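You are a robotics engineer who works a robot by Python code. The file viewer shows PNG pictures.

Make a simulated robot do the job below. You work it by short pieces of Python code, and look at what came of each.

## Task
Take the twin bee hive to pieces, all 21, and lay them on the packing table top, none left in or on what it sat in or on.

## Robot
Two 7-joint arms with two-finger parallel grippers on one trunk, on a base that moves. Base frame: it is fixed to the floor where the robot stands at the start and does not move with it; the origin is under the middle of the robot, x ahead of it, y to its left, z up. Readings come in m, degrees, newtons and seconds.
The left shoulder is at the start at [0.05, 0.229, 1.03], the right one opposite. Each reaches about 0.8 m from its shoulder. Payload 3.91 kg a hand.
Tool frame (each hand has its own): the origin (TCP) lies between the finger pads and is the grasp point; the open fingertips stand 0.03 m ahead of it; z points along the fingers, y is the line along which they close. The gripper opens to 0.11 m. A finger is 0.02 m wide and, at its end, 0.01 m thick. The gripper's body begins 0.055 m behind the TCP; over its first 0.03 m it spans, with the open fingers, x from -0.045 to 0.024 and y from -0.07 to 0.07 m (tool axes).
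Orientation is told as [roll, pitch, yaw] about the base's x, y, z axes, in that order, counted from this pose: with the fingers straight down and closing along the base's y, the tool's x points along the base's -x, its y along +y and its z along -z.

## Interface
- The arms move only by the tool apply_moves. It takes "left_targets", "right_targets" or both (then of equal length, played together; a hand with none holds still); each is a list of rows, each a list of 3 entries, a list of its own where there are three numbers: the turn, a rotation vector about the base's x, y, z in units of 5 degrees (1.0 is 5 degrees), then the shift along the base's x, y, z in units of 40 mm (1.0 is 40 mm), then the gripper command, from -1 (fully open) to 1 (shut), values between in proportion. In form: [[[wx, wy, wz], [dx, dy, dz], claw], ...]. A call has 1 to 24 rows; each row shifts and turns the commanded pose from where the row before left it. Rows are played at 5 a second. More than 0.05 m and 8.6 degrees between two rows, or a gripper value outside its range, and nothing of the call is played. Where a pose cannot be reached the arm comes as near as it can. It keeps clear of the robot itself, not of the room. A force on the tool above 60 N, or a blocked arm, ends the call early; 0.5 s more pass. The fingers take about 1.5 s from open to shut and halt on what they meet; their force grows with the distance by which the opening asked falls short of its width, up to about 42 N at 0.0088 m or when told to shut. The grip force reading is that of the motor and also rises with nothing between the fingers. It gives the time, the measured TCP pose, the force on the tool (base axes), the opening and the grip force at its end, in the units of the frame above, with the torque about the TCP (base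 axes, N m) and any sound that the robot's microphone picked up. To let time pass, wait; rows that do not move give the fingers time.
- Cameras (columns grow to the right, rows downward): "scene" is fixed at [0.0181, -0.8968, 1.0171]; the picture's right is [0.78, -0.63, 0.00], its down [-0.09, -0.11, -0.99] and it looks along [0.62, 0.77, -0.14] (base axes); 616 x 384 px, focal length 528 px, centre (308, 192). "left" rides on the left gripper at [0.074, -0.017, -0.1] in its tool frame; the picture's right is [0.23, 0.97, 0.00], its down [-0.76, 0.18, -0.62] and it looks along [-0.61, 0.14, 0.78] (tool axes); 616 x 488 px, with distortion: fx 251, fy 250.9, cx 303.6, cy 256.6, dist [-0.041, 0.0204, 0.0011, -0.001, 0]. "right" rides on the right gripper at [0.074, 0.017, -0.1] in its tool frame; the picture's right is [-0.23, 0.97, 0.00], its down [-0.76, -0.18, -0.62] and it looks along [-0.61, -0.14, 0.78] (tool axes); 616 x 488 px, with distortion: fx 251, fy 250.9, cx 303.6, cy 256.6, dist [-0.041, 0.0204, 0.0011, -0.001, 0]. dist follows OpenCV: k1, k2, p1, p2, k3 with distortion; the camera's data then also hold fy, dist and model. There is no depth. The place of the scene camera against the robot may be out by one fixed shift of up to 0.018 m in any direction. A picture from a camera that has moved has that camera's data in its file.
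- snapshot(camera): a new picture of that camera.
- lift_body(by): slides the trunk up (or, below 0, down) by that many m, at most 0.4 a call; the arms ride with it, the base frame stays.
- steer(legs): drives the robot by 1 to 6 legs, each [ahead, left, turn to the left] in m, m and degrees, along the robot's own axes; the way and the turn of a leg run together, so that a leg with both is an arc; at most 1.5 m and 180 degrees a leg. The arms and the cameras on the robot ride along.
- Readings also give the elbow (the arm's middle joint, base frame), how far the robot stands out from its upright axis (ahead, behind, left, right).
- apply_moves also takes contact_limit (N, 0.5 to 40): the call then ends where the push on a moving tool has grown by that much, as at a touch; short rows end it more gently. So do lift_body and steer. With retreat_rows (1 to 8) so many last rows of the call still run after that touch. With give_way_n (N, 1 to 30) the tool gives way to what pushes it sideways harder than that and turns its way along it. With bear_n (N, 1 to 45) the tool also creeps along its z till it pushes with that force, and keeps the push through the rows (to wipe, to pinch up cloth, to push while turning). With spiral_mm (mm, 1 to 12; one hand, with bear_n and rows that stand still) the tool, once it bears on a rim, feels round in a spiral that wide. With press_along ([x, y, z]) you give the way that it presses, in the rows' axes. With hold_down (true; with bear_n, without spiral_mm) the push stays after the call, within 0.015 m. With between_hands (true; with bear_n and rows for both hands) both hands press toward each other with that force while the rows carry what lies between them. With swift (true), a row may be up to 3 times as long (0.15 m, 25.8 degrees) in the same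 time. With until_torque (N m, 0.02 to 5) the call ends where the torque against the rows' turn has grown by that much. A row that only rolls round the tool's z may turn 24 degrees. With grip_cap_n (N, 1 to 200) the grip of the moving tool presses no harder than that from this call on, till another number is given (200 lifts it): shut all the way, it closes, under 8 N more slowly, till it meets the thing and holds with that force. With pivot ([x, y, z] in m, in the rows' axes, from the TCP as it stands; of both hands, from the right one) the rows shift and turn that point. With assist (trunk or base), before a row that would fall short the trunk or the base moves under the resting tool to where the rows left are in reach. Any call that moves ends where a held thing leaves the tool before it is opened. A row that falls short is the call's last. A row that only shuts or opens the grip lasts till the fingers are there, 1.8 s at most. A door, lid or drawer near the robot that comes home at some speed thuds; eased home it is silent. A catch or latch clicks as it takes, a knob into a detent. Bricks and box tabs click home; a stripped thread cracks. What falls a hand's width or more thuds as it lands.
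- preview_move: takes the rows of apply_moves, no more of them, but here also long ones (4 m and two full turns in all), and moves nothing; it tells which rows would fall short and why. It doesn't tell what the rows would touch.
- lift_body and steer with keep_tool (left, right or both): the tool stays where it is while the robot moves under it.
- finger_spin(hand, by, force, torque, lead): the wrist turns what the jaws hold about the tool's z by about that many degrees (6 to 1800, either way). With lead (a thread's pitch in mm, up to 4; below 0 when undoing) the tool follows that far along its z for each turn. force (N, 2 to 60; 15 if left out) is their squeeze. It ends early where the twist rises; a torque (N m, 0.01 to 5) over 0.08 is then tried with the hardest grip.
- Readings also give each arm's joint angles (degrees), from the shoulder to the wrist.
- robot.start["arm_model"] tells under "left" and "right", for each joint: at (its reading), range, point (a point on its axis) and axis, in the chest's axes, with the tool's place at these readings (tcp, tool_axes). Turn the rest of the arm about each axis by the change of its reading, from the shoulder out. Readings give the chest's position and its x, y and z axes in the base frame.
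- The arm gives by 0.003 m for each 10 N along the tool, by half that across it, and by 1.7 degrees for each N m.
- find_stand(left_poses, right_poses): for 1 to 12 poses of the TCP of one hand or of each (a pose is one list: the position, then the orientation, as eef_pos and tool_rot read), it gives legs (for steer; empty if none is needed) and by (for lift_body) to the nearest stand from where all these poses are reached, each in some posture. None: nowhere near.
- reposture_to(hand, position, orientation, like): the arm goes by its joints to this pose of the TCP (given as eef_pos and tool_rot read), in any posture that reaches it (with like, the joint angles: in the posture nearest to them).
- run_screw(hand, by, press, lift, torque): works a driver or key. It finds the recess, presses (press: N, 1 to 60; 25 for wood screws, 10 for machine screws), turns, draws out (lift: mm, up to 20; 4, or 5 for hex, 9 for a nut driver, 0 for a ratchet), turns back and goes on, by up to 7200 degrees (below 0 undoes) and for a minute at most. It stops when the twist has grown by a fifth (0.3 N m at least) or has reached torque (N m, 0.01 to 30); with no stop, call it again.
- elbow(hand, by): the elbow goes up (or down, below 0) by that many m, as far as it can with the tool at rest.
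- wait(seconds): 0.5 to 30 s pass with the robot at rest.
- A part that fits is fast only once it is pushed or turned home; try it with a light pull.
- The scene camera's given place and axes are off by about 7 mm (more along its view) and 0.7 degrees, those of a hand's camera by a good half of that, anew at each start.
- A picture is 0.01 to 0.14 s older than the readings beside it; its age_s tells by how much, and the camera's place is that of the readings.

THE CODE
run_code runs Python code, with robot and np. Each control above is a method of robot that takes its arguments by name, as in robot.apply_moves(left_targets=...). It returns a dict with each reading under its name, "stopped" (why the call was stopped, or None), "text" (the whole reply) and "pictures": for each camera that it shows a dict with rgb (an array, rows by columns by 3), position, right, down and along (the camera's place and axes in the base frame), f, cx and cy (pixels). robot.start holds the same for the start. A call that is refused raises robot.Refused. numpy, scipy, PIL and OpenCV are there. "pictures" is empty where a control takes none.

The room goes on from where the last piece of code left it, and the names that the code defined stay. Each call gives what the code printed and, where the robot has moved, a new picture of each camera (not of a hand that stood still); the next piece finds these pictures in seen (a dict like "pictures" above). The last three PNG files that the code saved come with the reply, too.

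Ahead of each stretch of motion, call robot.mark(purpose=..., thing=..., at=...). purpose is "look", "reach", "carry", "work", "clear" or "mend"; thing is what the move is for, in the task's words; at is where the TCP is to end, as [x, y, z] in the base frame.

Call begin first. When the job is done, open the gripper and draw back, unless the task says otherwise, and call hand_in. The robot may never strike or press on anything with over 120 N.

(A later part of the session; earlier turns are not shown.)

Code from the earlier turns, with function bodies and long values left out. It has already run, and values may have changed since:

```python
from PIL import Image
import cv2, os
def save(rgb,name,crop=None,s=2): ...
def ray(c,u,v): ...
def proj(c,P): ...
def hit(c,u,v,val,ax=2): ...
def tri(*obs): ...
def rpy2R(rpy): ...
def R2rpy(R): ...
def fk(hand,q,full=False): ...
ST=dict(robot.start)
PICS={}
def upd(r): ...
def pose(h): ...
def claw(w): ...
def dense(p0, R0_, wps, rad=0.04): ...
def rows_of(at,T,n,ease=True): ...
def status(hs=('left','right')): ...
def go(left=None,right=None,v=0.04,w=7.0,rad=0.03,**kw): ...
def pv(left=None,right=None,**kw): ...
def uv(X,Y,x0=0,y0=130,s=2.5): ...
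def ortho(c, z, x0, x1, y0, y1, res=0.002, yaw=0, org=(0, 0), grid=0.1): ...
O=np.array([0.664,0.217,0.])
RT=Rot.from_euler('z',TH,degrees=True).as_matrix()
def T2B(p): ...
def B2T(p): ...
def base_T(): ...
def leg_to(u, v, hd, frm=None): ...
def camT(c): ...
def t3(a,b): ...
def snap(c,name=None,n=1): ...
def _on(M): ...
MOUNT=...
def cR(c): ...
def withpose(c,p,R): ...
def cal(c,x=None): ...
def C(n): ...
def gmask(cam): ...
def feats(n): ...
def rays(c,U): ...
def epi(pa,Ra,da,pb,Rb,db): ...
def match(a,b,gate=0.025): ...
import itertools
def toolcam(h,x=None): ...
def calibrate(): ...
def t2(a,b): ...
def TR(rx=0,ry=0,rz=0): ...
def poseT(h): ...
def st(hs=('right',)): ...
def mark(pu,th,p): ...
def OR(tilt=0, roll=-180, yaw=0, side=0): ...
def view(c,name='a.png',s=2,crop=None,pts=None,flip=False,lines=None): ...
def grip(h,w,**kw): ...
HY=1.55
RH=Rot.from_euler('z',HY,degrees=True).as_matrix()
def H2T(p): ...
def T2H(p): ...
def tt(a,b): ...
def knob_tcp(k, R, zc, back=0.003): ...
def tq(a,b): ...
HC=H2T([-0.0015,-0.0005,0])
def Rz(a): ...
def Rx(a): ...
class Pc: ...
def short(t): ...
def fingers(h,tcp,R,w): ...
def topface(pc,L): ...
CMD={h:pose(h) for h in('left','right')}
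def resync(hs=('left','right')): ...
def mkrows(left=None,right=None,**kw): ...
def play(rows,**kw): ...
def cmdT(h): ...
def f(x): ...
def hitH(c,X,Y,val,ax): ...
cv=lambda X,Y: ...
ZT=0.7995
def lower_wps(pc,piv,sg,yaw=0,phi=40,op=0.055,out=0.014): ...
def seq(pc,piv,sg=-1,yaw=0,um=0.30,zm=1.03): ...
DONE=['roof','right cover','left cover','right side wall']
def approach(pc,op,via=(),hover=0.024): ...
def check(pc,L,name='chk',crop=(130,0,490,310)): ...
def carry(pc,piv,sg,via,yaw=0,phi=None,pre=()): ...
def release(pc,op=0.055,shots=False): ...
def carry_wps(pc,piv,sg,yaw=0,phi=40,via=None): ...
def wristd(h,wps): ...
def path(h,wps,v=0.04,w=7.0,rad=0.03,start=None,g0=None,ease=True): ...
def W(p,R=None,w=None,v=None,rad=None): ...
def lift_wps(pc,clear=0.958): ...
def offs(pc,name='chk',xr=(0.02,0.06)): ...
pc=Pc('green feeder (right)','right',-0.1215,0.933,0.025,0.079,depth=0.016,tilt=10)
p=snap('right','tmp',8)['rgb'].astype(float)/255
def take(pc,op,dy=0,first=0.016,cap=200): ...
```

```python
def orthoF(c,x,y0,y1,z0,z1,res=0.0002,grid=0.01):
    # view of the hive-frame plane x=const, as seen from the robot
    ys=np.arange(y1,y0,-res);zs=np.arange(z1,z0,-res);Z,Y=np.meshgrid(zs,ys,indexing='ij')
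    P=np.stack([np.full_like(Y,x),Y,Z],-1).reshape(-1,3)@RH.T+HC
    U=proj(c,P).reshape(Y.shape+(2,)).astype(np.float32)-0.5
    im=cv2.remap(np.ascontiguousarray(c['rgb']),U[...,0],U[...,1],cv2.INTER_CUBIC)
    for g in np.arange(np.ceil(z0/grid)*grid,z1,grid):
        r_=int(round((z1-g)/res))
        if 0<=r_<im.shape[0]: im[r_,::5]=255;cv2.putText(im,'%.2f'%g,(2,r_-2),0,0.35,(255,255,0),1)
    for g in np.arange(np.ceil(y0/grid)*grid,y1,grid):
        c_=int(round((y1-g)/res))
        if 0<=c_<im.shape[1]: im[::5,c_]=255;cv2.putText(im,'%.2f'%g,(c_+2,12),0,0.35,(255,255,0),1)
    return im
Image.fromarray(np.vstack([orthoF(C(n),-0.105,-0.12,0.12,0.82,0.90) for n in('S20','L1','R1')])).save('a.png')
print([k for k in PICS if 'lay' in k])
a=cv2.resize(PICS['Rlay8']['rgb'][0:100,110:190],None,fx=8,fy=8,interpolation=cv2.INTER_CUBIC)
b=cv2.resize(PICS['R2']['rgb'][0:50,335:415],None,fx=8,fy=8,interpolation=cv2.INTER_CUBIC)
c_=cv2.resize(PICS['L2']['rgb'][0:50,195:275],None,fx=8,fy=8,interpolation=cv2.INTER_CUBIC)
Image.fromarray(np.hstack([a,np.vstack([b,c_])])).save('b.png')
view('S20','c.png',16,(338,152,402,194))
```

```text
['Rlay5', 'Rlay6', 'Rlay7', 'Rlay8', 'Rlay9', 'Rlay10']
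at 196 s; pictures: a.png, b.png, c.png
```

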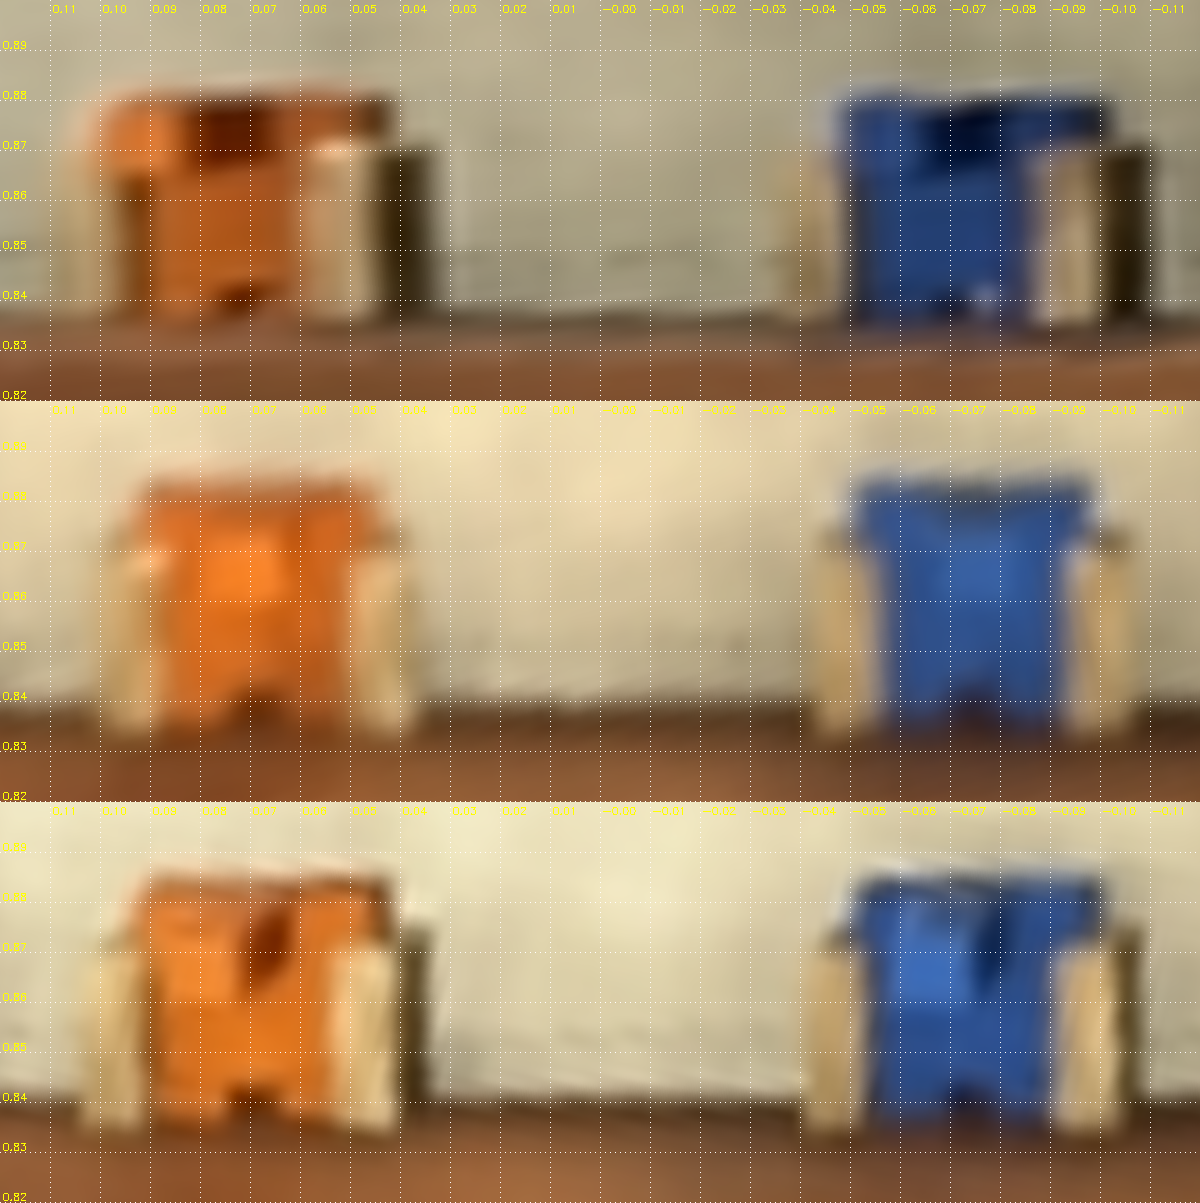

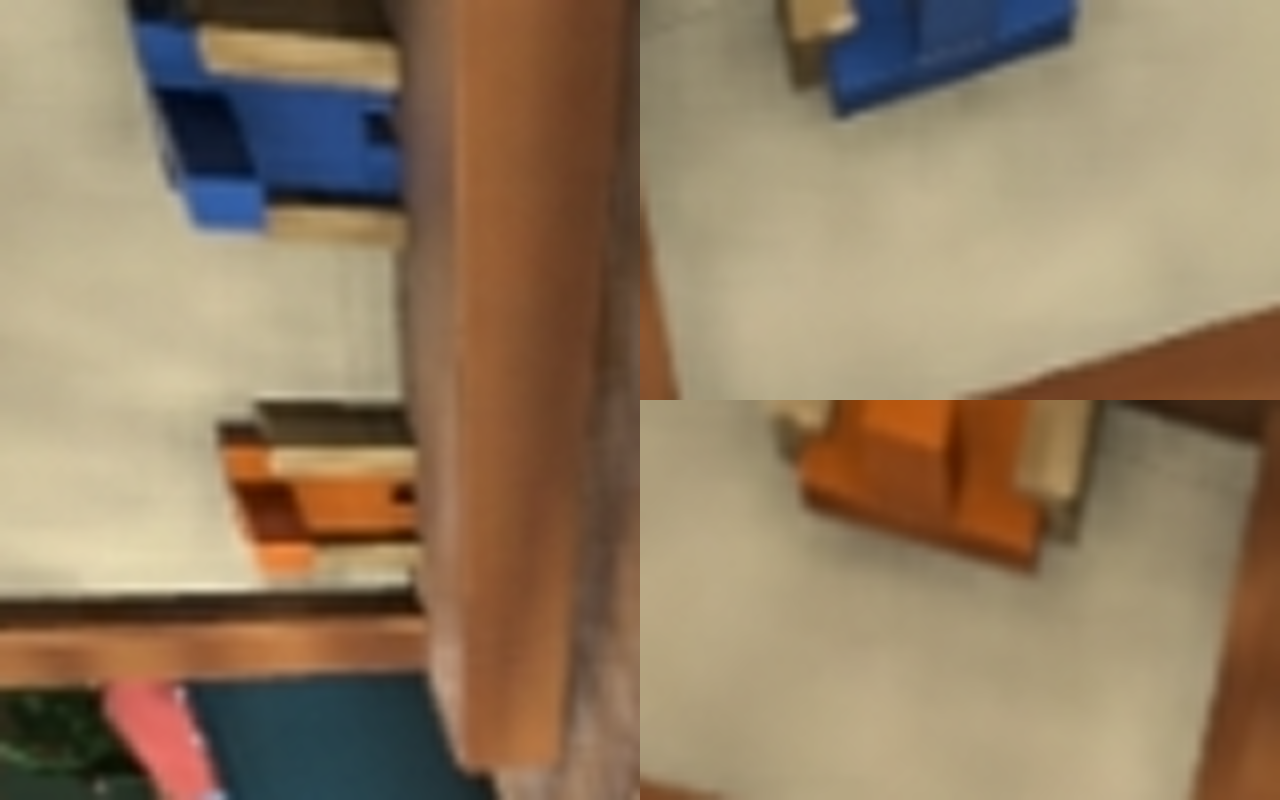

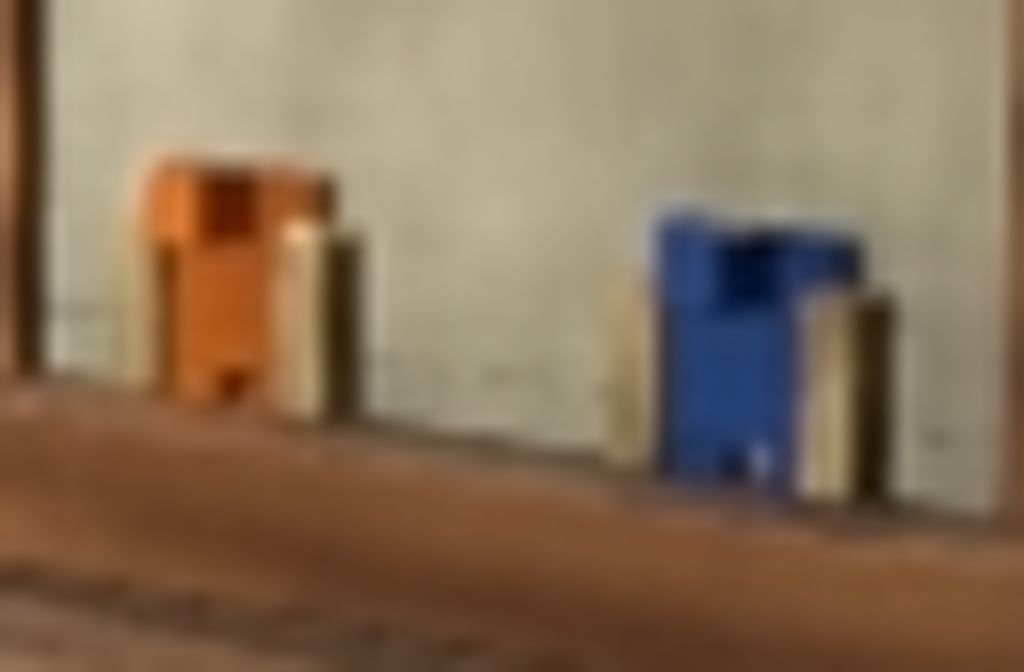

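```python
tab=H2T([-0.113,-0.071,0.873]);Rq=OR(60,-180,HY);zq=(RT.T@Rq)[:,2]
hov=tab-zq*0.065
wp=[W([0.20,-0.56,0.96]),W([0.29,-0.2,0.98],OR(45,-180,HY),0.022),W(hov+[-0.03,0,0.02],Rq),W(hov,Rq,None,0.02)]
t=pv(right=wp+[W(tab-zq*0.02),W(tab-zq*0.02+[0,0,0.05]),W([0.37,-0.2,0.95],OR(20,-180,0)),W([0.46,-0.238,0.90],OR(-30,-180,0)),W([0.46,-0.238,0.84])]);print(t)
if t.startswith('every'):
    mark('reach','blue entrance gate',tab-zq*0.02)
    go(right=wp,v=0.045,rad=0.06);st()
    snap('right','R21',4);view('R21',s=5,crop=(190,60,430,280))
    Image.fromarray(np.hstack([orthoF(C('R21'),-0.102,-0.115,-0.025,0.82,0.90,0.00015),ortho(C('R21'),0.88,-0.15,-0.07,-0.115,-0.025,0.00015,HY,HC,grid=0.01)[:534]])).save('b.png')
```

```text
right hand would fall short: row 17, 18 (row 17: the arm is stretched; short by 0.008 m and 4.0 degrees; no clear posture reaches the last pose from here; it does with the base 0.1 m ahead and 0.0 to the left; it does with the tool turned by [-4.0, -30.0, 0.0] degrees about the base axes; with assist the robot looks for a place from which the rows are in reach)
at 196 s; pictures: scene
```

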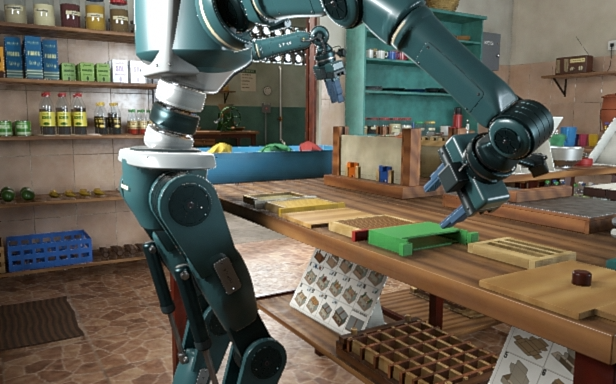

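```python
t=pv(right=wp+[W(tab-zq*0.02),W(tab-zq*0.02+[0,0,0.05]),W([0.38,-0.2,0.95],OR(20,-180,-40)),W([0.445,-0.245,0.90],OR(-30,-180,-90)),W([0.445,-0.245,0.835])]);print(t)
if t.startswith('every'):
    mark('reach','blue entrance gate',tab-zq*0.02)
    go(right=wp,v=0.045,rad=0.06);st()
    snap('right','R21',4);view('R21',s=5,crop=(190,60,430,280))
    Image.fromarray(np.hstack([orthoF(C('R21'),-0.102,-0.115,-0.025,0.82,0.90,0.00015)[:530],ortho(C('R21'),0.88,-0.15,-0.07,-0.115,-0.025,0.00015,HY,HC,grid=0.01)[:530]])).save('b.png')
```

```text
every row is in reach
right T [ 0.3741 -0.0676  0.9044] rpy [  -0.3   60.  -178.8] F [-0.2 -0.1  0.1] M [-0.    0.02  0.  ] open 0.0215 gf 0.0 elb [ 0.251 -0.27   1.225] q [92.3, 5.2, -139.0, 106.8, -163.6, 78.3, 138.1]
t 201.8 stopped None base [-0.1119 -0.0257  0.2   ] chest z 1.2254 []
at 202 s; pictures: scene, right, a.png, b.png
```

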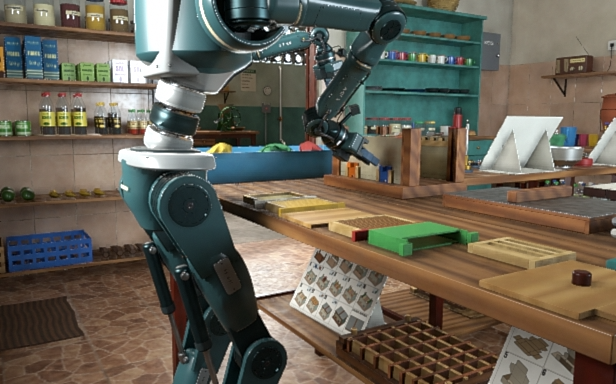

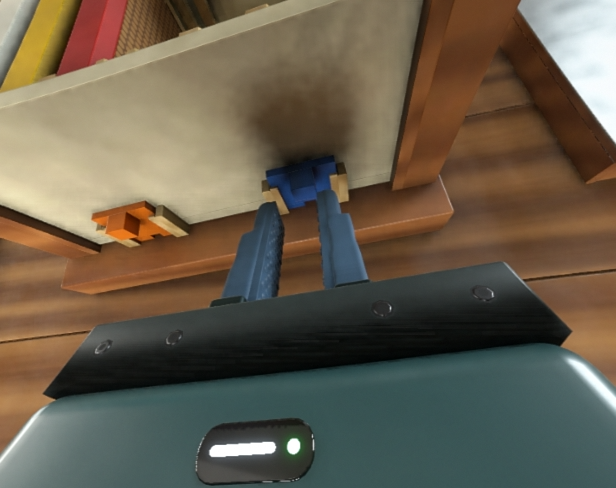

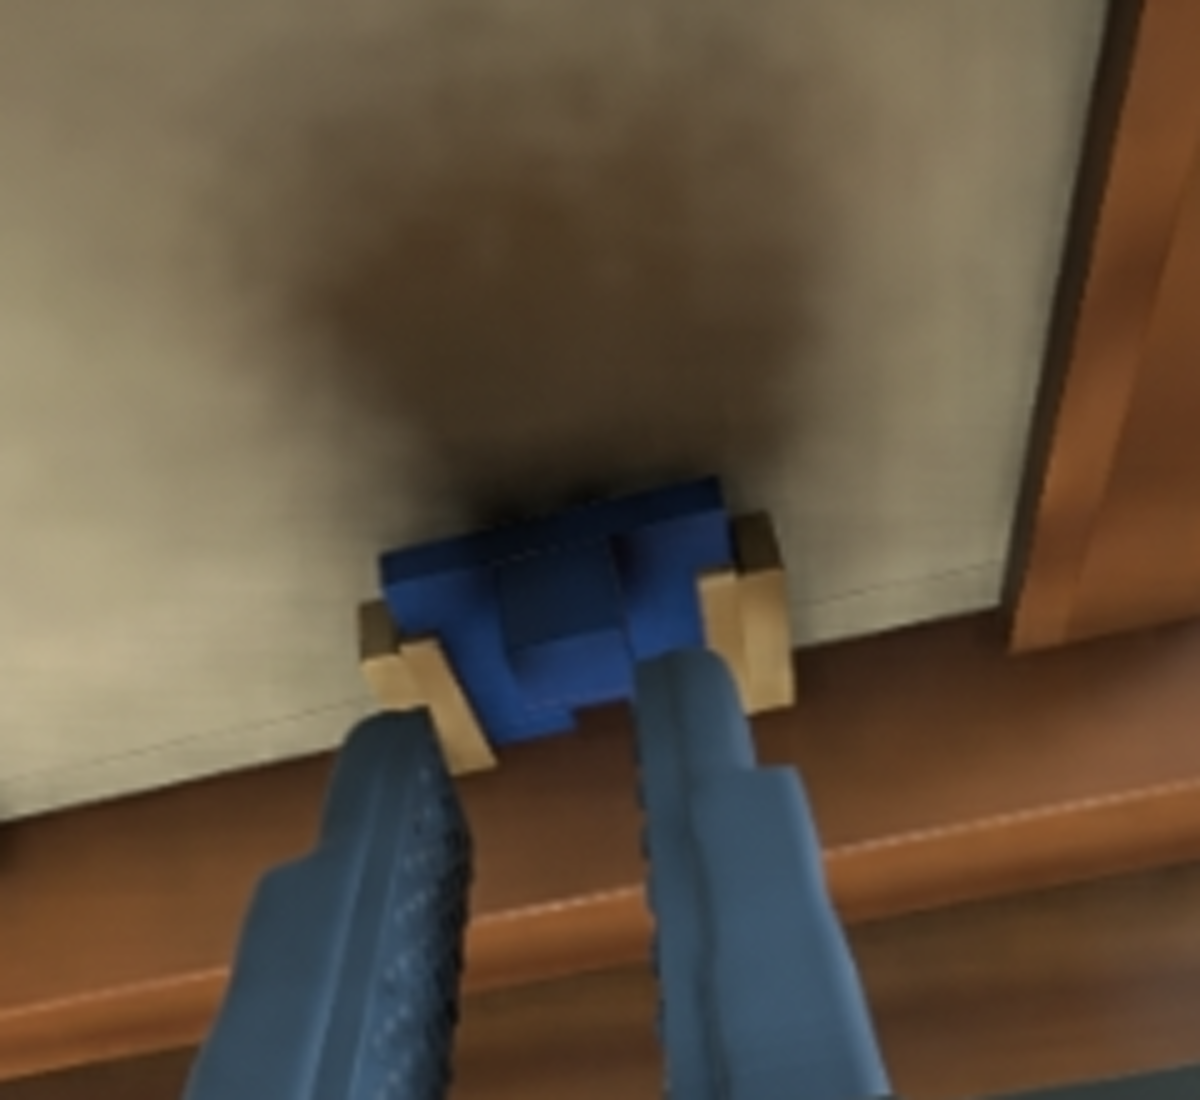

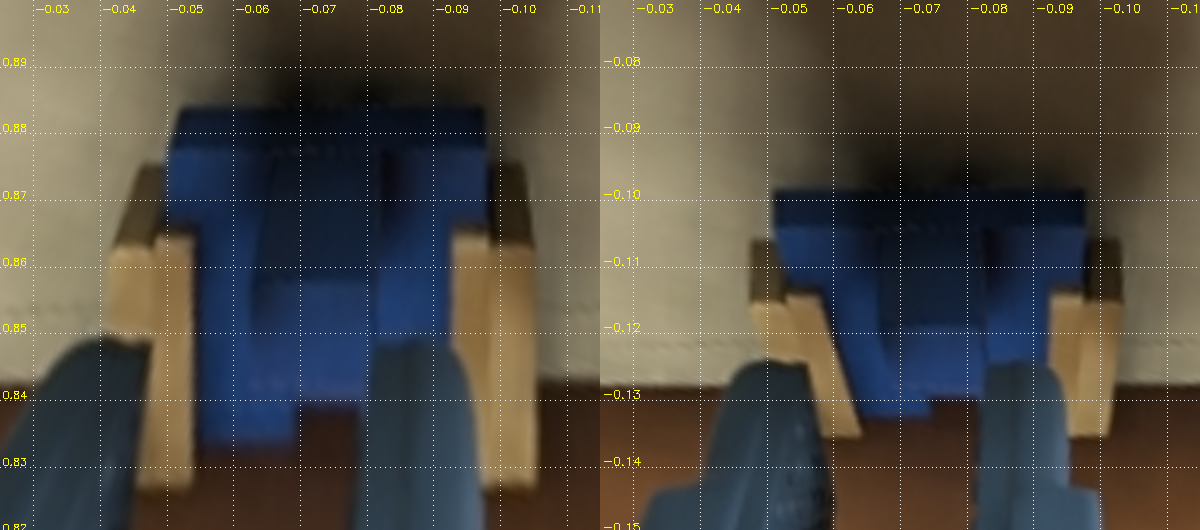

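```python
def camtcp(name):
    h=PICS[name]['cam'];return B2T(PICS[name]['position']-cR(PICS[name])@MOUNT[h][1].T@MOUNT[h][0])
err=cmdT('right')-camtcp('R21');print('cmd - camera-based',err)
gq=H2T([-0.1375,-0.0745,0.8828])+err
go(right=[W(gq-zq*0.02,Rq,0.025),W(gq,Rq,0.024)],v=0.005,contact_limit=4,rad=0);st()
snap('right','R22',2);view('R22',s=5,crop=(190,100,430,300))
if not ST['stopped']:
    grip('right',0,grip_cap_n=30);st()
    if abs(ST['right_opening']-0.0155)<0.003:
        mark('carry','blue entrance gate',gq+[0,0,0.045])
        go(right=[W(gq+[0,0,0.046])],v=0.005,contact_limit=8);st()
        snap('right','R23',2);view('R23','b.png',s=5,crop=(190,100,430,300));view(snap('scene'),'c.png',12,(335,130,425,200))
```

```text
cmd - camera-based [-0.0012  0.0011  0.001 ]
right T [ 0.4053 -0.0681  0.883 ] rpy [  -0.2   60.  -178.7] F [ 0.2  1.3 -0.6] M [-0.01 -0.    0.  ] open 0.0244 gf 0.1 elb [ 0.253 -0.259  1.214] q [90.6, 2.8, -142.1, 97.9, -163.8, 71.5, 139.6]
t 204.1 stopped None base [-0.1119 -0.0257  0.3   ] chest z 1.228 []
right T [ 0.4055 -0.0681  0.8831] rpy [  -0.2   60.  -178.7] F [ 0.3 -0.4 -0.5] M [ 0.01  0.   -0.04] open 0.0151 gf 24.5 elb [ 0.253 -0.259  1.214] q [90.6, 2.8, -142.1, 97.9, -163.8, 71.5, 139.6]
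t 205.3 stopped None base [-0.1119 -0.0257  0.3   ] chest z 1.2281 []
right T [ 0.4038 -0.0696  0.9315] rpy [  -0.2   60.  -178.7] F [0.6 0.1 0. ] M [-0.02  0.02  0.01] open 0.0151 gf 24.6 elb [ 0.252 -0.279  1.245] q [96.7, 7.4, -137.2, 105.6, -160.6, 73.2, 134.4]
t 208.0 stopped None base [-0.1119 -0.0257  0.3   ] chest z 1.2223 []
at 208 s; pictures: scene, right, a.png, b.png, c.png
```

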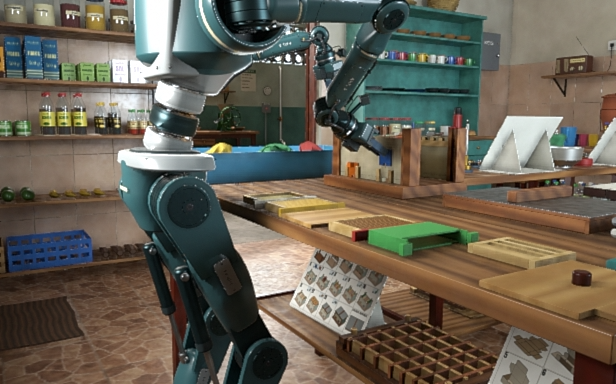

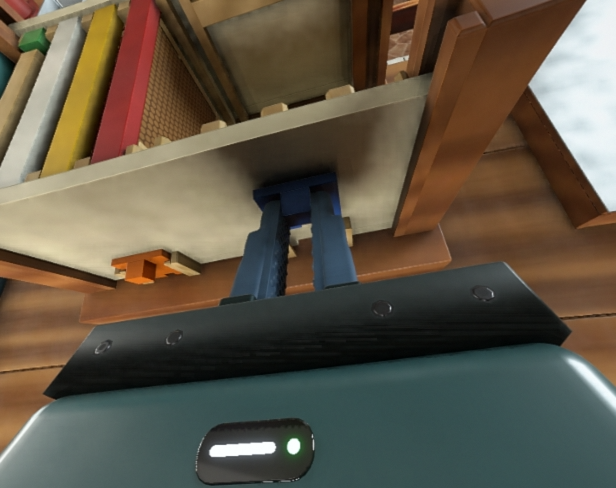

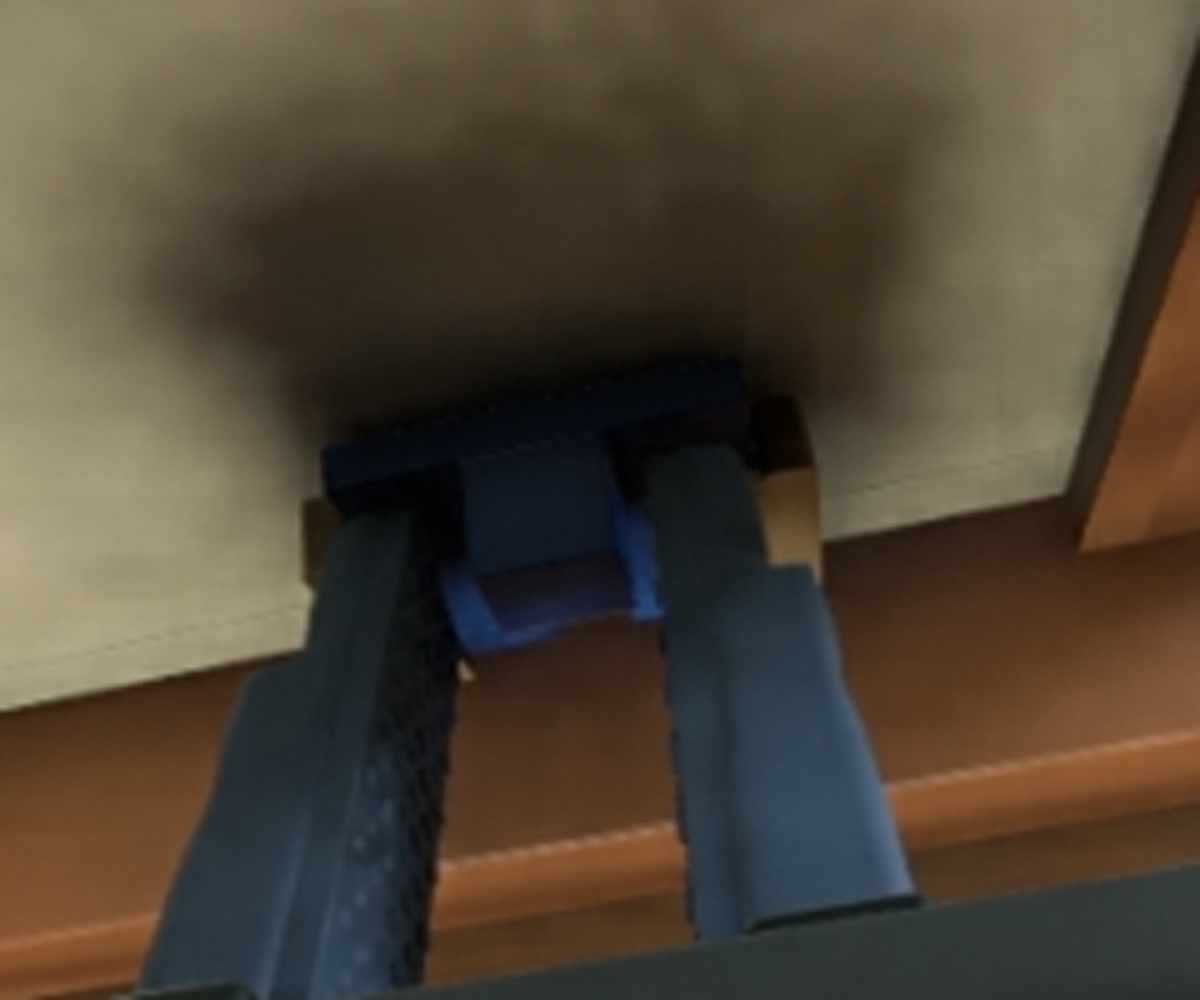

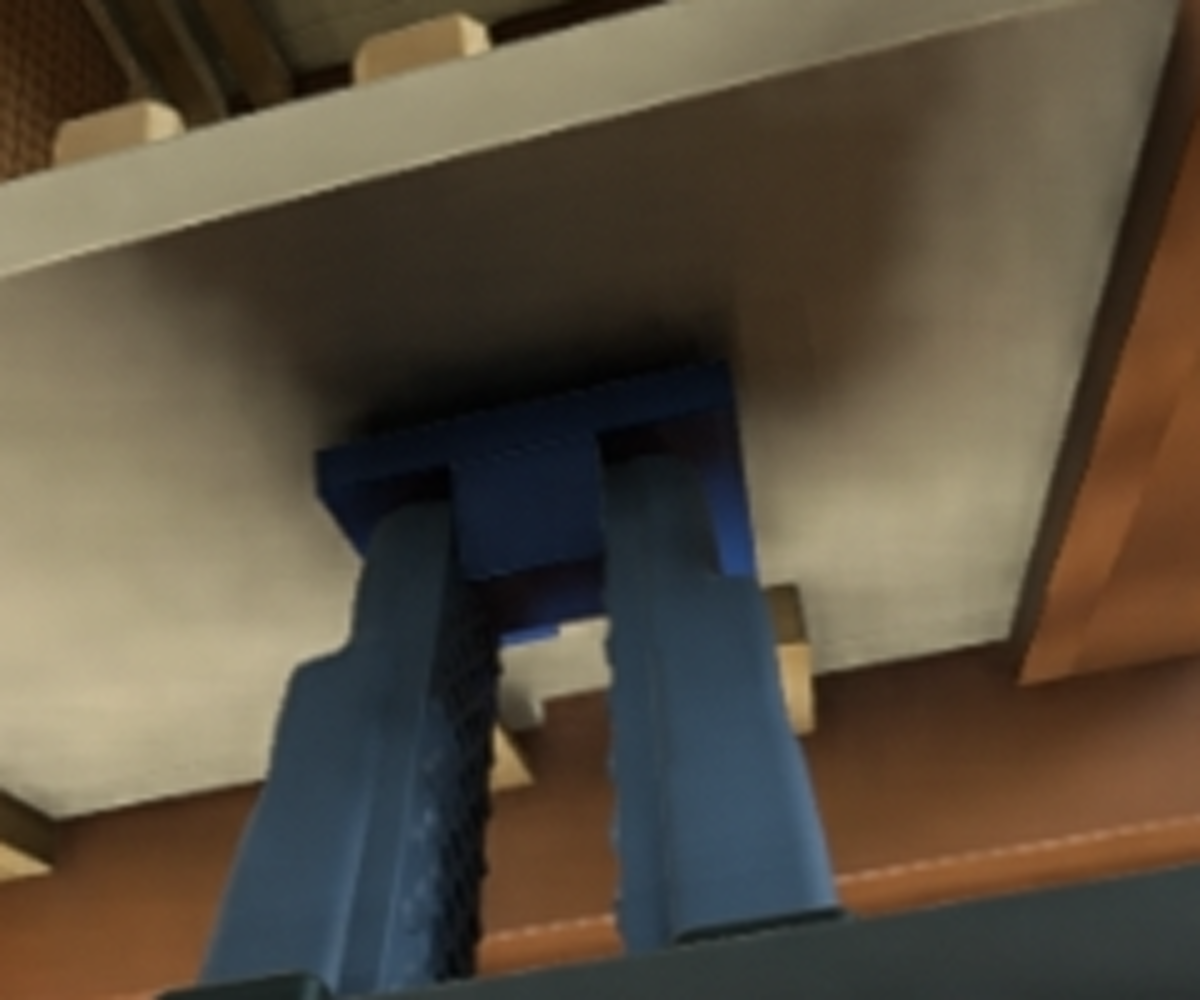

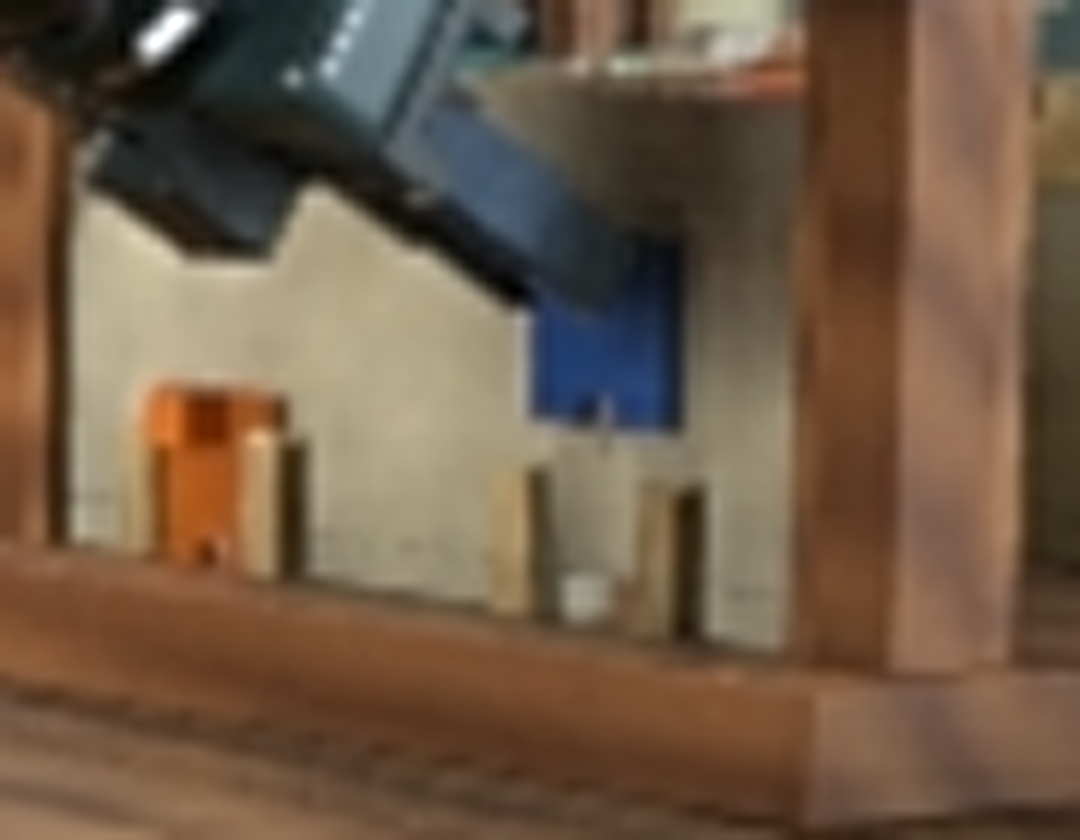

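```python
def boxpts(lo,hi,n=4):
    g=[np.linspace(a,b,n) for a,b in zip(lo,hi)];return np.array(list(itertools.product(*g)))
def handpts(h,w):
    cy=0.017 if h=='right' else -0.017
    P={'finger':np.vstack([boxpts((-.01,s*w/2,-.055),(.01,s*(w/2+.016),.008),3) for s in(-1,1)]+[boxpts((-.01,s*w/2,.008),(.01,s*(w/2+.01),.03),2) for s in(-1,1)]),
       'body':boxpts((-.045,-.055,-.11),(.024,.055,-.055),5),'cam':boxpts((.05,cy-.025,-.13),(.098,cy+.025,-.08),3)}
    a=np.linspace(0,6.28,10);P['wrist']=np.array([[.052*np.cos(t),.052*np.sin(t),z] for t in a for z in(-.13,-.16,-.19,-.23)])
    return P
OBS={'table':('T',(0.017,-0.93,0.76),(0.70,0.6,ZT)),'tub':('T',(0.03,0.35,0.8),(0.69,0.6,0.91)),'roof':('T',(0.434,-0.665,0.8),(0.667,-0.291,0.831)),'handle':('T',(0.45,-0.488,0.8),(0.65,-0.464,0.856)),
     'shirts':('T',(0.42,-0.92,0.8),(0.7,-0.69,0.84)),'base':('H',(-0.135,-0.175,0.8),(0.108,0.175,0.835)),
     'front':('H',(-0.097,-0.147,0.835),(-0.072,0.147,0.958)),'back':('H',(0.072,-0.147,0.835),(0.097,0.147,0.958)),
     'near row':('T',(0.02,-0.61,0.8),(0.197,0.005,0.823)),'ladderR':('T',(0.14,-0.756,0.8),(0.242,-0.635,0.814)),'coverR':('T',(0.02,-0.92,0.8),(0.212,-0.765,0.808)),'knobR':('T',(0.107,-0.848,0.8),(0.13,-0.826,0.822)),'sideR':('T',(0.24,-0.92,0.8),(0.4,-0.797,0.812)),'coverL':('T',(0.495,0.187,0.8),(0.685,0.346,0.808)),'knobL':('T',(0.578,0.25,0.8),(0.6,0.273,0.822))}
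for sx in(-1,1):
    for sy in(-1,1): OBS['post%+d%+d'%(sx,sy)]=('H',(min(sx*.07,sx*.106),min(sy*.136,sy*.172),0.835),(max(sx*.07,sx*.106),max(sy*.136,sy*.172),0.984))
def clear(h,wps,extra=None,skip=(),thr=0.02,rad=0.05,w=None,start=None):
    at,T=path(h,wps,start=start or CMD[h],rad=rad);best={}
    for t in np.linspace(0,T,80):
        p,R,g=at(t);op=(1-g)*0.055 if w is None else w;HP=handpts(h,op)
        if extra is not None: HP['held']=extra
        for part,P in HP.items():
            Q=(p+P@R.T-O)@RT;QH=(Q-HC)@RH
            for nm,(fr,lo,hi) in OBS.items():
                if nm in skip: continue
                X=Q if fr=='T' else QH;d=np.maximum(np.array(lo)-X,X-np.array(hi));dist=np.where((d>0).any(1),np.linalg.norm(np.maximum(d,0),axis=1),d.max(1)).min()
                if dist<best.get((part,nm),(9,))[0]: best[part,nm]=(round(float(dist),3),round(t/T,2))
    print('clearances',{k:v for k,v in best.items() if v[0]<thr})
Rd=OR(-30,-180,-90);dq=np.array([0.452,-0.258,0.8385])
gatepts=(boxpts((-.119,-.098,.835),(-.0985,-.051,.88),3)@RH.T+HC-gq)@(RT.T@Rq)
wp=[W([0.365,-0.085,0.945],OR(50,-180,-5)),W([0.37,-0.21,0.955],OR(15,-180,-50)),W(dq+[-0.01,0,0.07],Rd),W(dq+[0,0,0.009],Rd,None,0.02)]
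clear('right',wp,gatepts,w=0.015);t=pv(right=wp+[W(dq-[0,0,0.005])]);print(t)
```

```text
clearances {('finger', 'table'): (0.017, np.float64(1.0)), ('finger', 'front'): (0.011, np.float64(0.0)), ('body', 'post-1-1'): (0.016, np.float64(0.63)), ('held', 'table'): (0.008, np.float64(1.0)), ('held', 'front'): (0.001, np.float64(0.0))}
every row is in reach
at 208 s; pictures: scene
```

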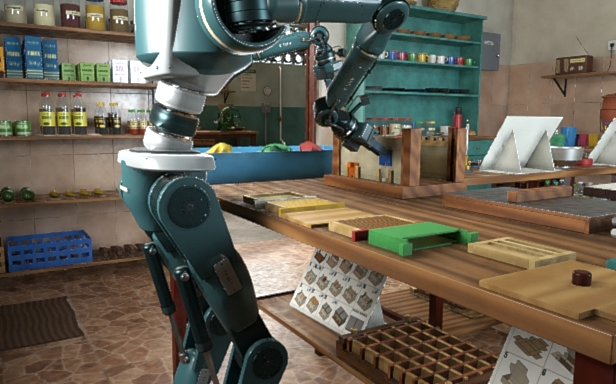

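```python
wp[1]=W([0.357,-0.225,0.955],OR(15,-180,-50))
mark('carry','blue entrance gate',dq)
go(right=wp,v=0.035,rad=0.05);st()
go(right=[W(dq-[0,0,0.004])],v=0.003,contact_limit=2.5);st()
mark('clear','blue entrance gate',dq+[0,-0.02,0.06])
grip('right',0.034);DONE.append('blue gate')
pc=Pc('left side wall','left',0.1562,0.958,0.012,0.122,tilt=15)
g,Rg_=pc.tool();p=cmdT('right')
wr=[W(p+[0,-0.012,0.05],None,None,0.025),W([0.42,-0.40,1.02],OR(-10,-180,-90)),W([0.36,-0.62,1.10],OR(-10,-180,-90),0.03)]
wl=[W(g+[-0.006,0.005,0.07],Rg_,0.024),W(g+[0,0,0.024],Rg_,0.024,0.018)]
print(pv(left=wl,right=wr));mark('reach',pc.name,g)
go(left=wl,right=wr,v=0.045,rad=0.05);st(('left','right'))
check(pc,0.14);dy=offs(pc);snap('right','R24',3);view('R24','c.png',s=2.5)
```

```text
right T [ 0.4526 -0.2571  0.8469] rpy [ -0.2 -30.1  89.9] F [ 0.6  0.2 -0.3] M [-0.04 -0.01  0.  ] open 0.0151 gf 24.7 elb [ 0.189 -0.425  1.143] q [72.4, 36.4, -101.9, 54.5, -55.0, 57.4, 92.8]
t 213.0 stopped None base [-0.1119 -0.0257  0.2   ] chest z 1.2285 []
STOPPED: stopped in row 6 (right hand): the force on the tool changed by as much as was asked; the commanded pose now lies on the row's line, as far along as the tool got
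right T [ 0.4515 -0.2566  0.8396] rpy [ -0.1 -30.1  89.9] F [-1.2  0.   1.2] M [ 0.01 -0.03  0.  ] open 0.0151 gf 24.3 elb [ 0.192 -0.419  1.14 ] q [71.4, 35.6, -101.6, 53.0, -54.7, 57.2, 91.8]
t 214.7 stopped stopped in row 6 (right hand): the force on the tool changed by as much as was asked; the commanded pose now lies on the row's line, as far along as the tool got base [-0.1119 -0.0257  0.3   ] chest z 1.2284 []
every row is in reach
left T [0.5315 0.1617 0.9982] rpy [   0.    15.  -178.6] F [ 0.2 -0.3  0.1] M [ 0.    0.   -0.01] open 0.0248 gf 0.0 elb [0.222 0.314 1.173] q [78.2, 24.6, -76.0, 60.8, -112.6, 80.4, 36.3]
right T [ 0.3604 -0.6171  1.102 ] rpy [ 0.  -9.6 89.9] F [-0.  -0.6  0.9] M [ 0.02 -0.04  0.02] open 0.0299 gf 0.0 elb [ 0.085 -0.532  1.268] q [107.3, 65.2, -107.3, 46.0, -74.6, 97.2, 71.3]
t 218.4 stopped None base [-0.1119 -0.0257  0.2   ] chest z 1.2284 []
tcp in piece frame [-0.0056 -0.001   0.0402] cam-based [-0.0063 -0.0008  0.0399] want [-0.0057  0.      0.0156]
bar at 0.0002 score 60.0 -> dy 0.001
at 218 s; pictures: scene, right, left, b.png, a.png, c.png
```

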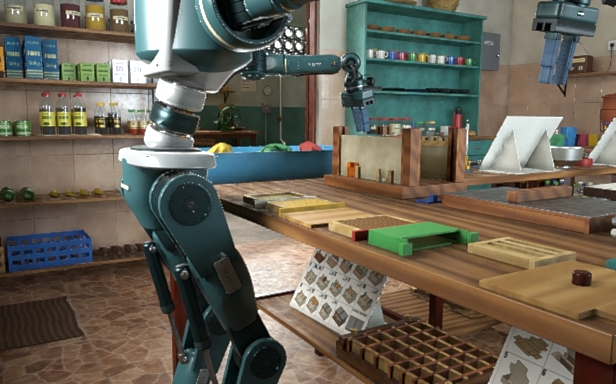

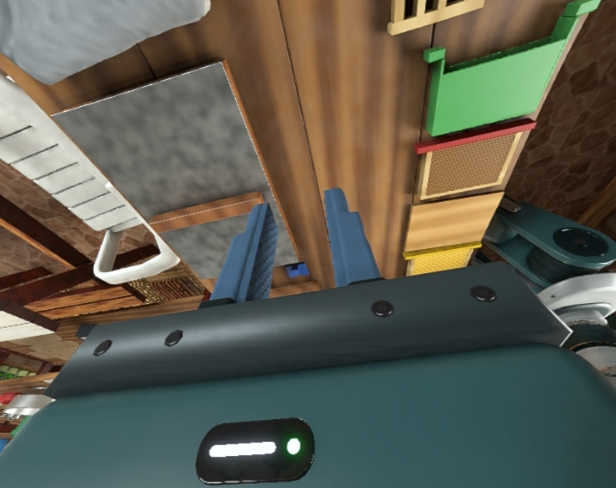

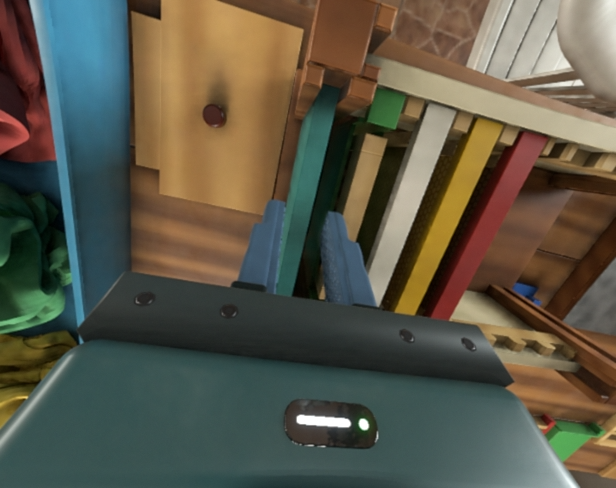

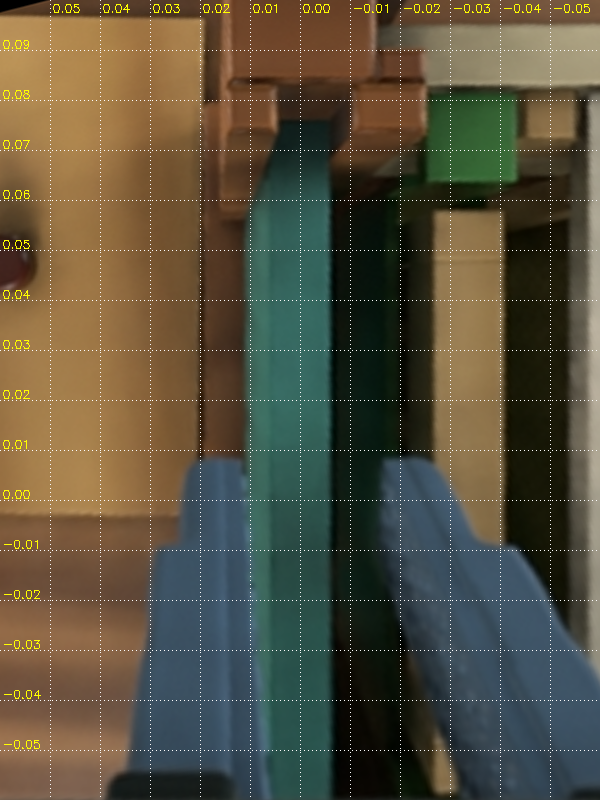

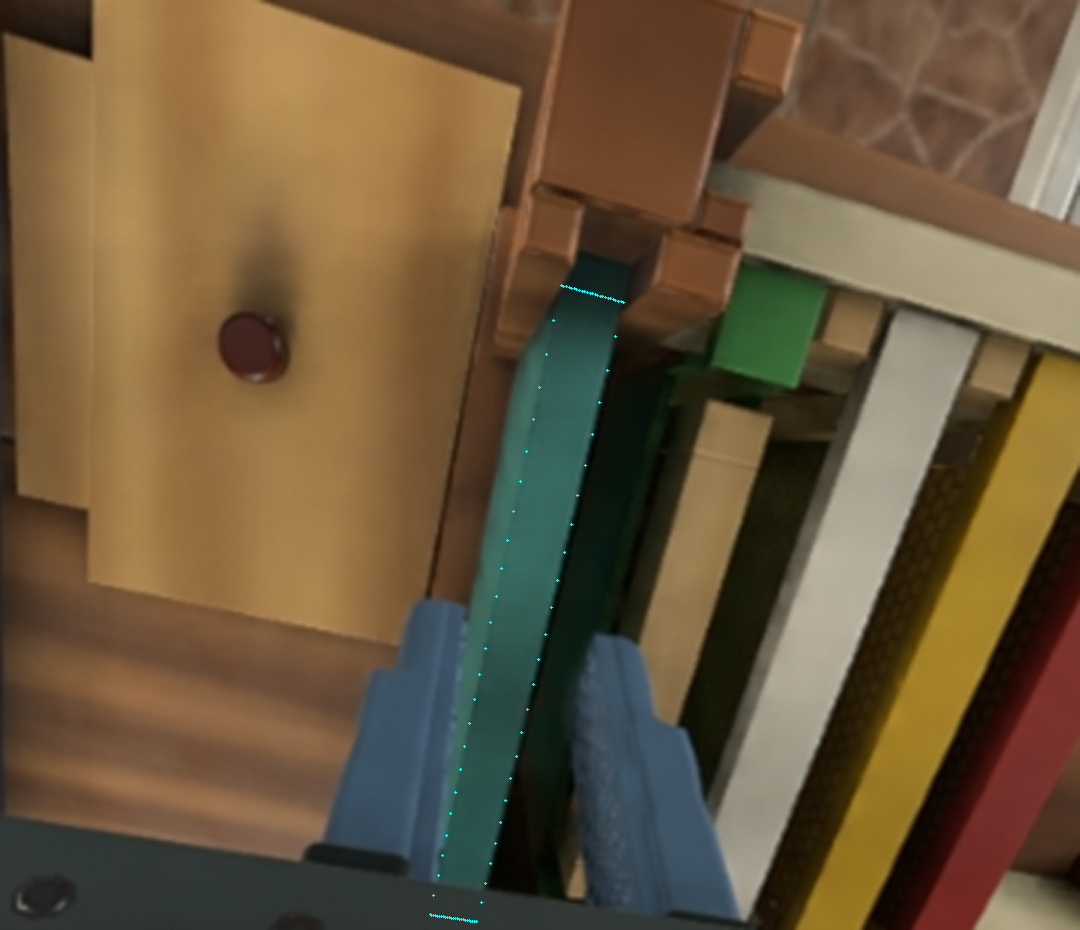

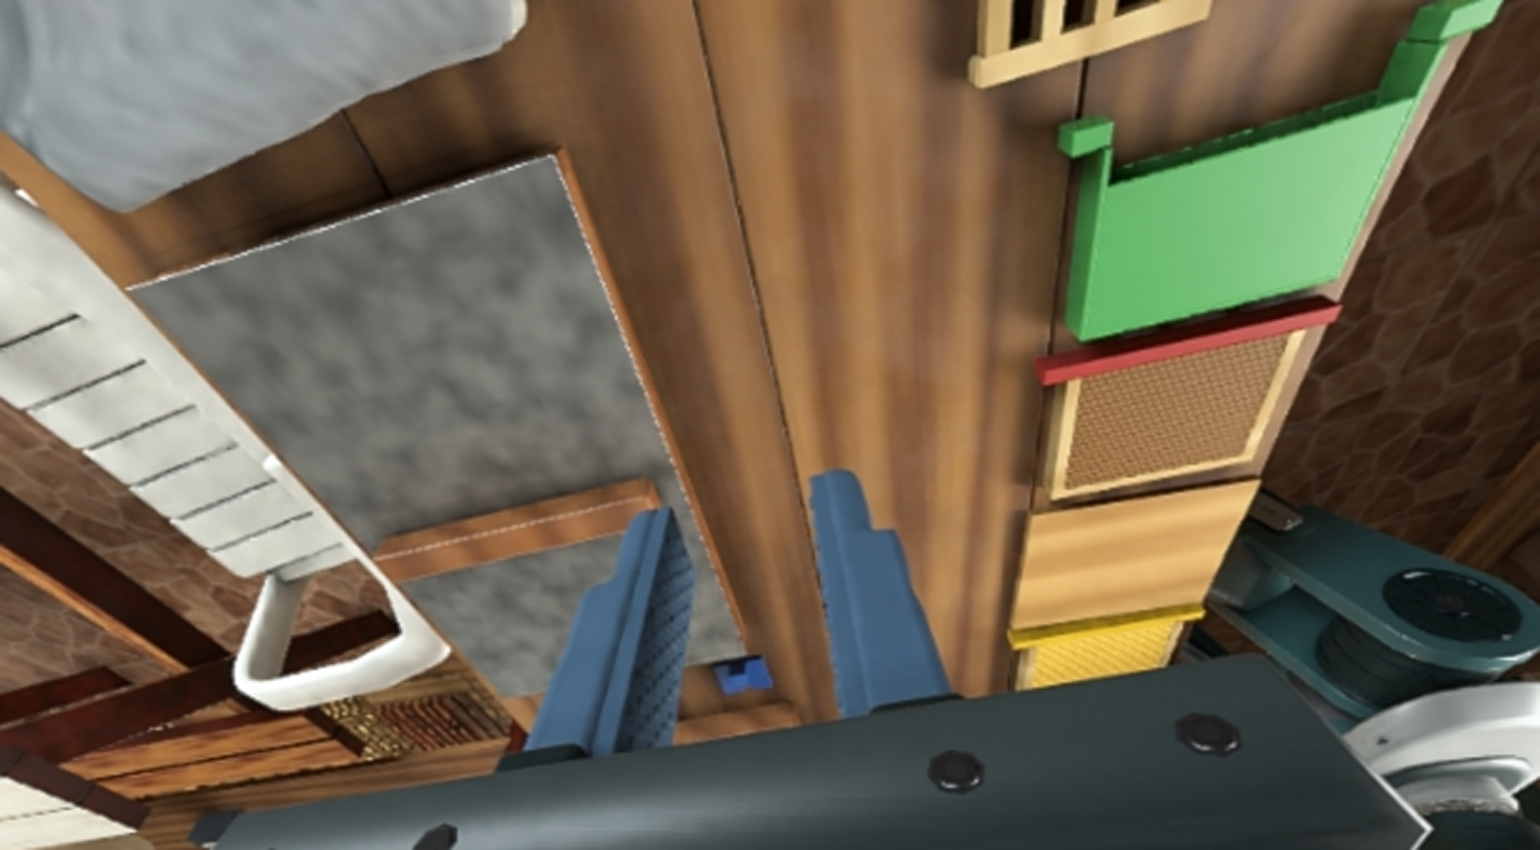

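```python
def heldpts(pc,L): return (boxpts((-L/2,-pc.tau/2,-pc.H),(L/2,pc.tau/2,0),5)-pc.g)@pc.Rg
def plan(pc,piv,sg,via,L,yaw=0,phi=35,clr=0.958,skip=()):
    # dry run of the whole pick and lay from the present pose
    g,Rg_=pc.tool();z=g[2]+clr+0.034-(pc.P[2]-pc.H)+0.018;keep=CMD[pc.h]
    CMD[pc.h]=(T2B([g[0],g[1],z]),Rg_);vv=[([q[0],q[1],z+q[2] if q[2]<0.5 else q[2]],f) for q,f in via]
    wp,a,Ra=carry_wps(pc,piv,sg,yaw,phi,via=vv);lw,end=lower_wps(pc,piv,sg,yaw,phi)
    clear(pc.h,wp,heldpts(pc,L),w=pc.tau,skip=skip);clear(pc.h,lw,w=0.055,start=(T2B(a),Ra),rad=0.005,skip=skip);print('wrist',wristd(pc.h,wp+lw))
    CMD[pc.h]=keep;t=pv(**{pc.h:[W(g,Rg_),W([g[0],g[1],z])]+wp+lw},v=0.06,w=10);print(t);return t.startswith('every'),vv
pc.off=(0,0.01,0.04)
ok,via=plan(pc,(0.33,-0.46),-1,[([0.36,0.06,-0.02],0.25),([0.32,-0.27,1.0],0.95)],0.156,clr=0.975)
if ok and take(pc,0.022,0.0008):
    pre,z=lift_wps(pc,0.975)
    if carry(pc,(0.33,-0.46),-1,via,pre=pre,phi=34):
        n=release(pc,op=0.05)
        snap('right','R25',2);view('R25','c.png',s=2.5)
        Image.fromarray(ortho(C(n),ZT+0.012,0.18,0.46,-0.52,-0.25,0.0004,grid=0.02)).save('b.png')
```

```text
clearances {('held', 'table'): (0.001, np.float64(1.0)), ('held', 'post-1-1'): (0.01, np.float64(0.43))}
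clearances {('finger', 'table'): (0.003, np.float64(0.52))}
wrist (np.float64(0.394), np.float64(0.579))
every row is in reach
left T [0.5312 0.1654 0.9744] rpy [  -0.1   15.  -178.6] F [ 0.3  0.5 -0.3] M [-0.02  0.01 -0.01] open 0.0223 gf 0.0 elb [0.222 0.313 1.165] q [76.2, 24.3, -76.7, 59.6, -113.4, 77.9, 36.0]
t 220.4 stopped None base [-0.1119 -0.0257  0.3   ] chest z 1.2284 []
left T [0.5316 0.163  0.9733] rpy [   0.    15.  -178.6] F [ 0.2 -1.5 -0.5] M [-0.06 -0.01  0.  ] open 0.0112 gf 41.5 elb [0.222 0.313 1.165] q [76.1, 24.3, -76.7, 59.7, -113.4, 77.9, 36.0]
t 221.0 stopped None base [-0.1119 -0.0258  0.2   ] chest z 1.2284 []
left T [0.5311 0.1641 0.9898] rpy [   0.    15.  -178.5] F [ 0.  -2.6 -1.9] M [-0.07  0.02  0.08] open 0.0112 gf 42.1 elb [0.22  0.313 1.168] q [77.6, 24.5, -76.2, 60.3, -112.7, 79.6, 36.1]
t 222.5 stopped None base [-0.112  -0.0257  0.3   ] chest z 1.2284 []
left T [ 0.3232 -0.3465  0.8812] rpy [  57.3    8.4 -167.4] F [-0.2 -0.5  1.1] M [-0.18 -0.02 -0.05] open 0.0112 gf 41.9 elb [0.168 0.078 1.055] q [52.9, -20.3, -88.5, 48.0, -123.7, 20.3, 77.7]
t 230.1 stopped None base [-0.1119 -0.0257  0.2   ] chest z 1.2282 []
left T [ 0.3232 -0.3316  0.8495] rpy [  57.1    8.5 -167.5] F [ 0.3  0.7 -1.3] M [-0.01 -0.04 -0.05] open 0.0501 gf 0.3 elb [0.164 0.082 1.048] q [51.2, -18.8, -91.9, 46.0, -120.0, 16.1, 74.2]
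t 232.9 stopped None base [-0.1119 -0.0257  0.2   ] chest z 1.2286 []
left T [ 0.3249 -0.3049  0.884 ] rpy [  56.8    8.6 -167.6] F [-0.5  0.4 -0.1] M [ 0.04 -0.   -0.03] open 0.0501 gf 0.1 elb [0.177 0.128 1.043] q [51.4, -10.5, -86.0, 61.8, -131.8, 24.5, 83.4]
t 234.4 stopped None base [-0.1119 -0.0257  0.2   ] chest z 1.2286 []
at 234 s; pictures: scene, left, c.png, b.png
```

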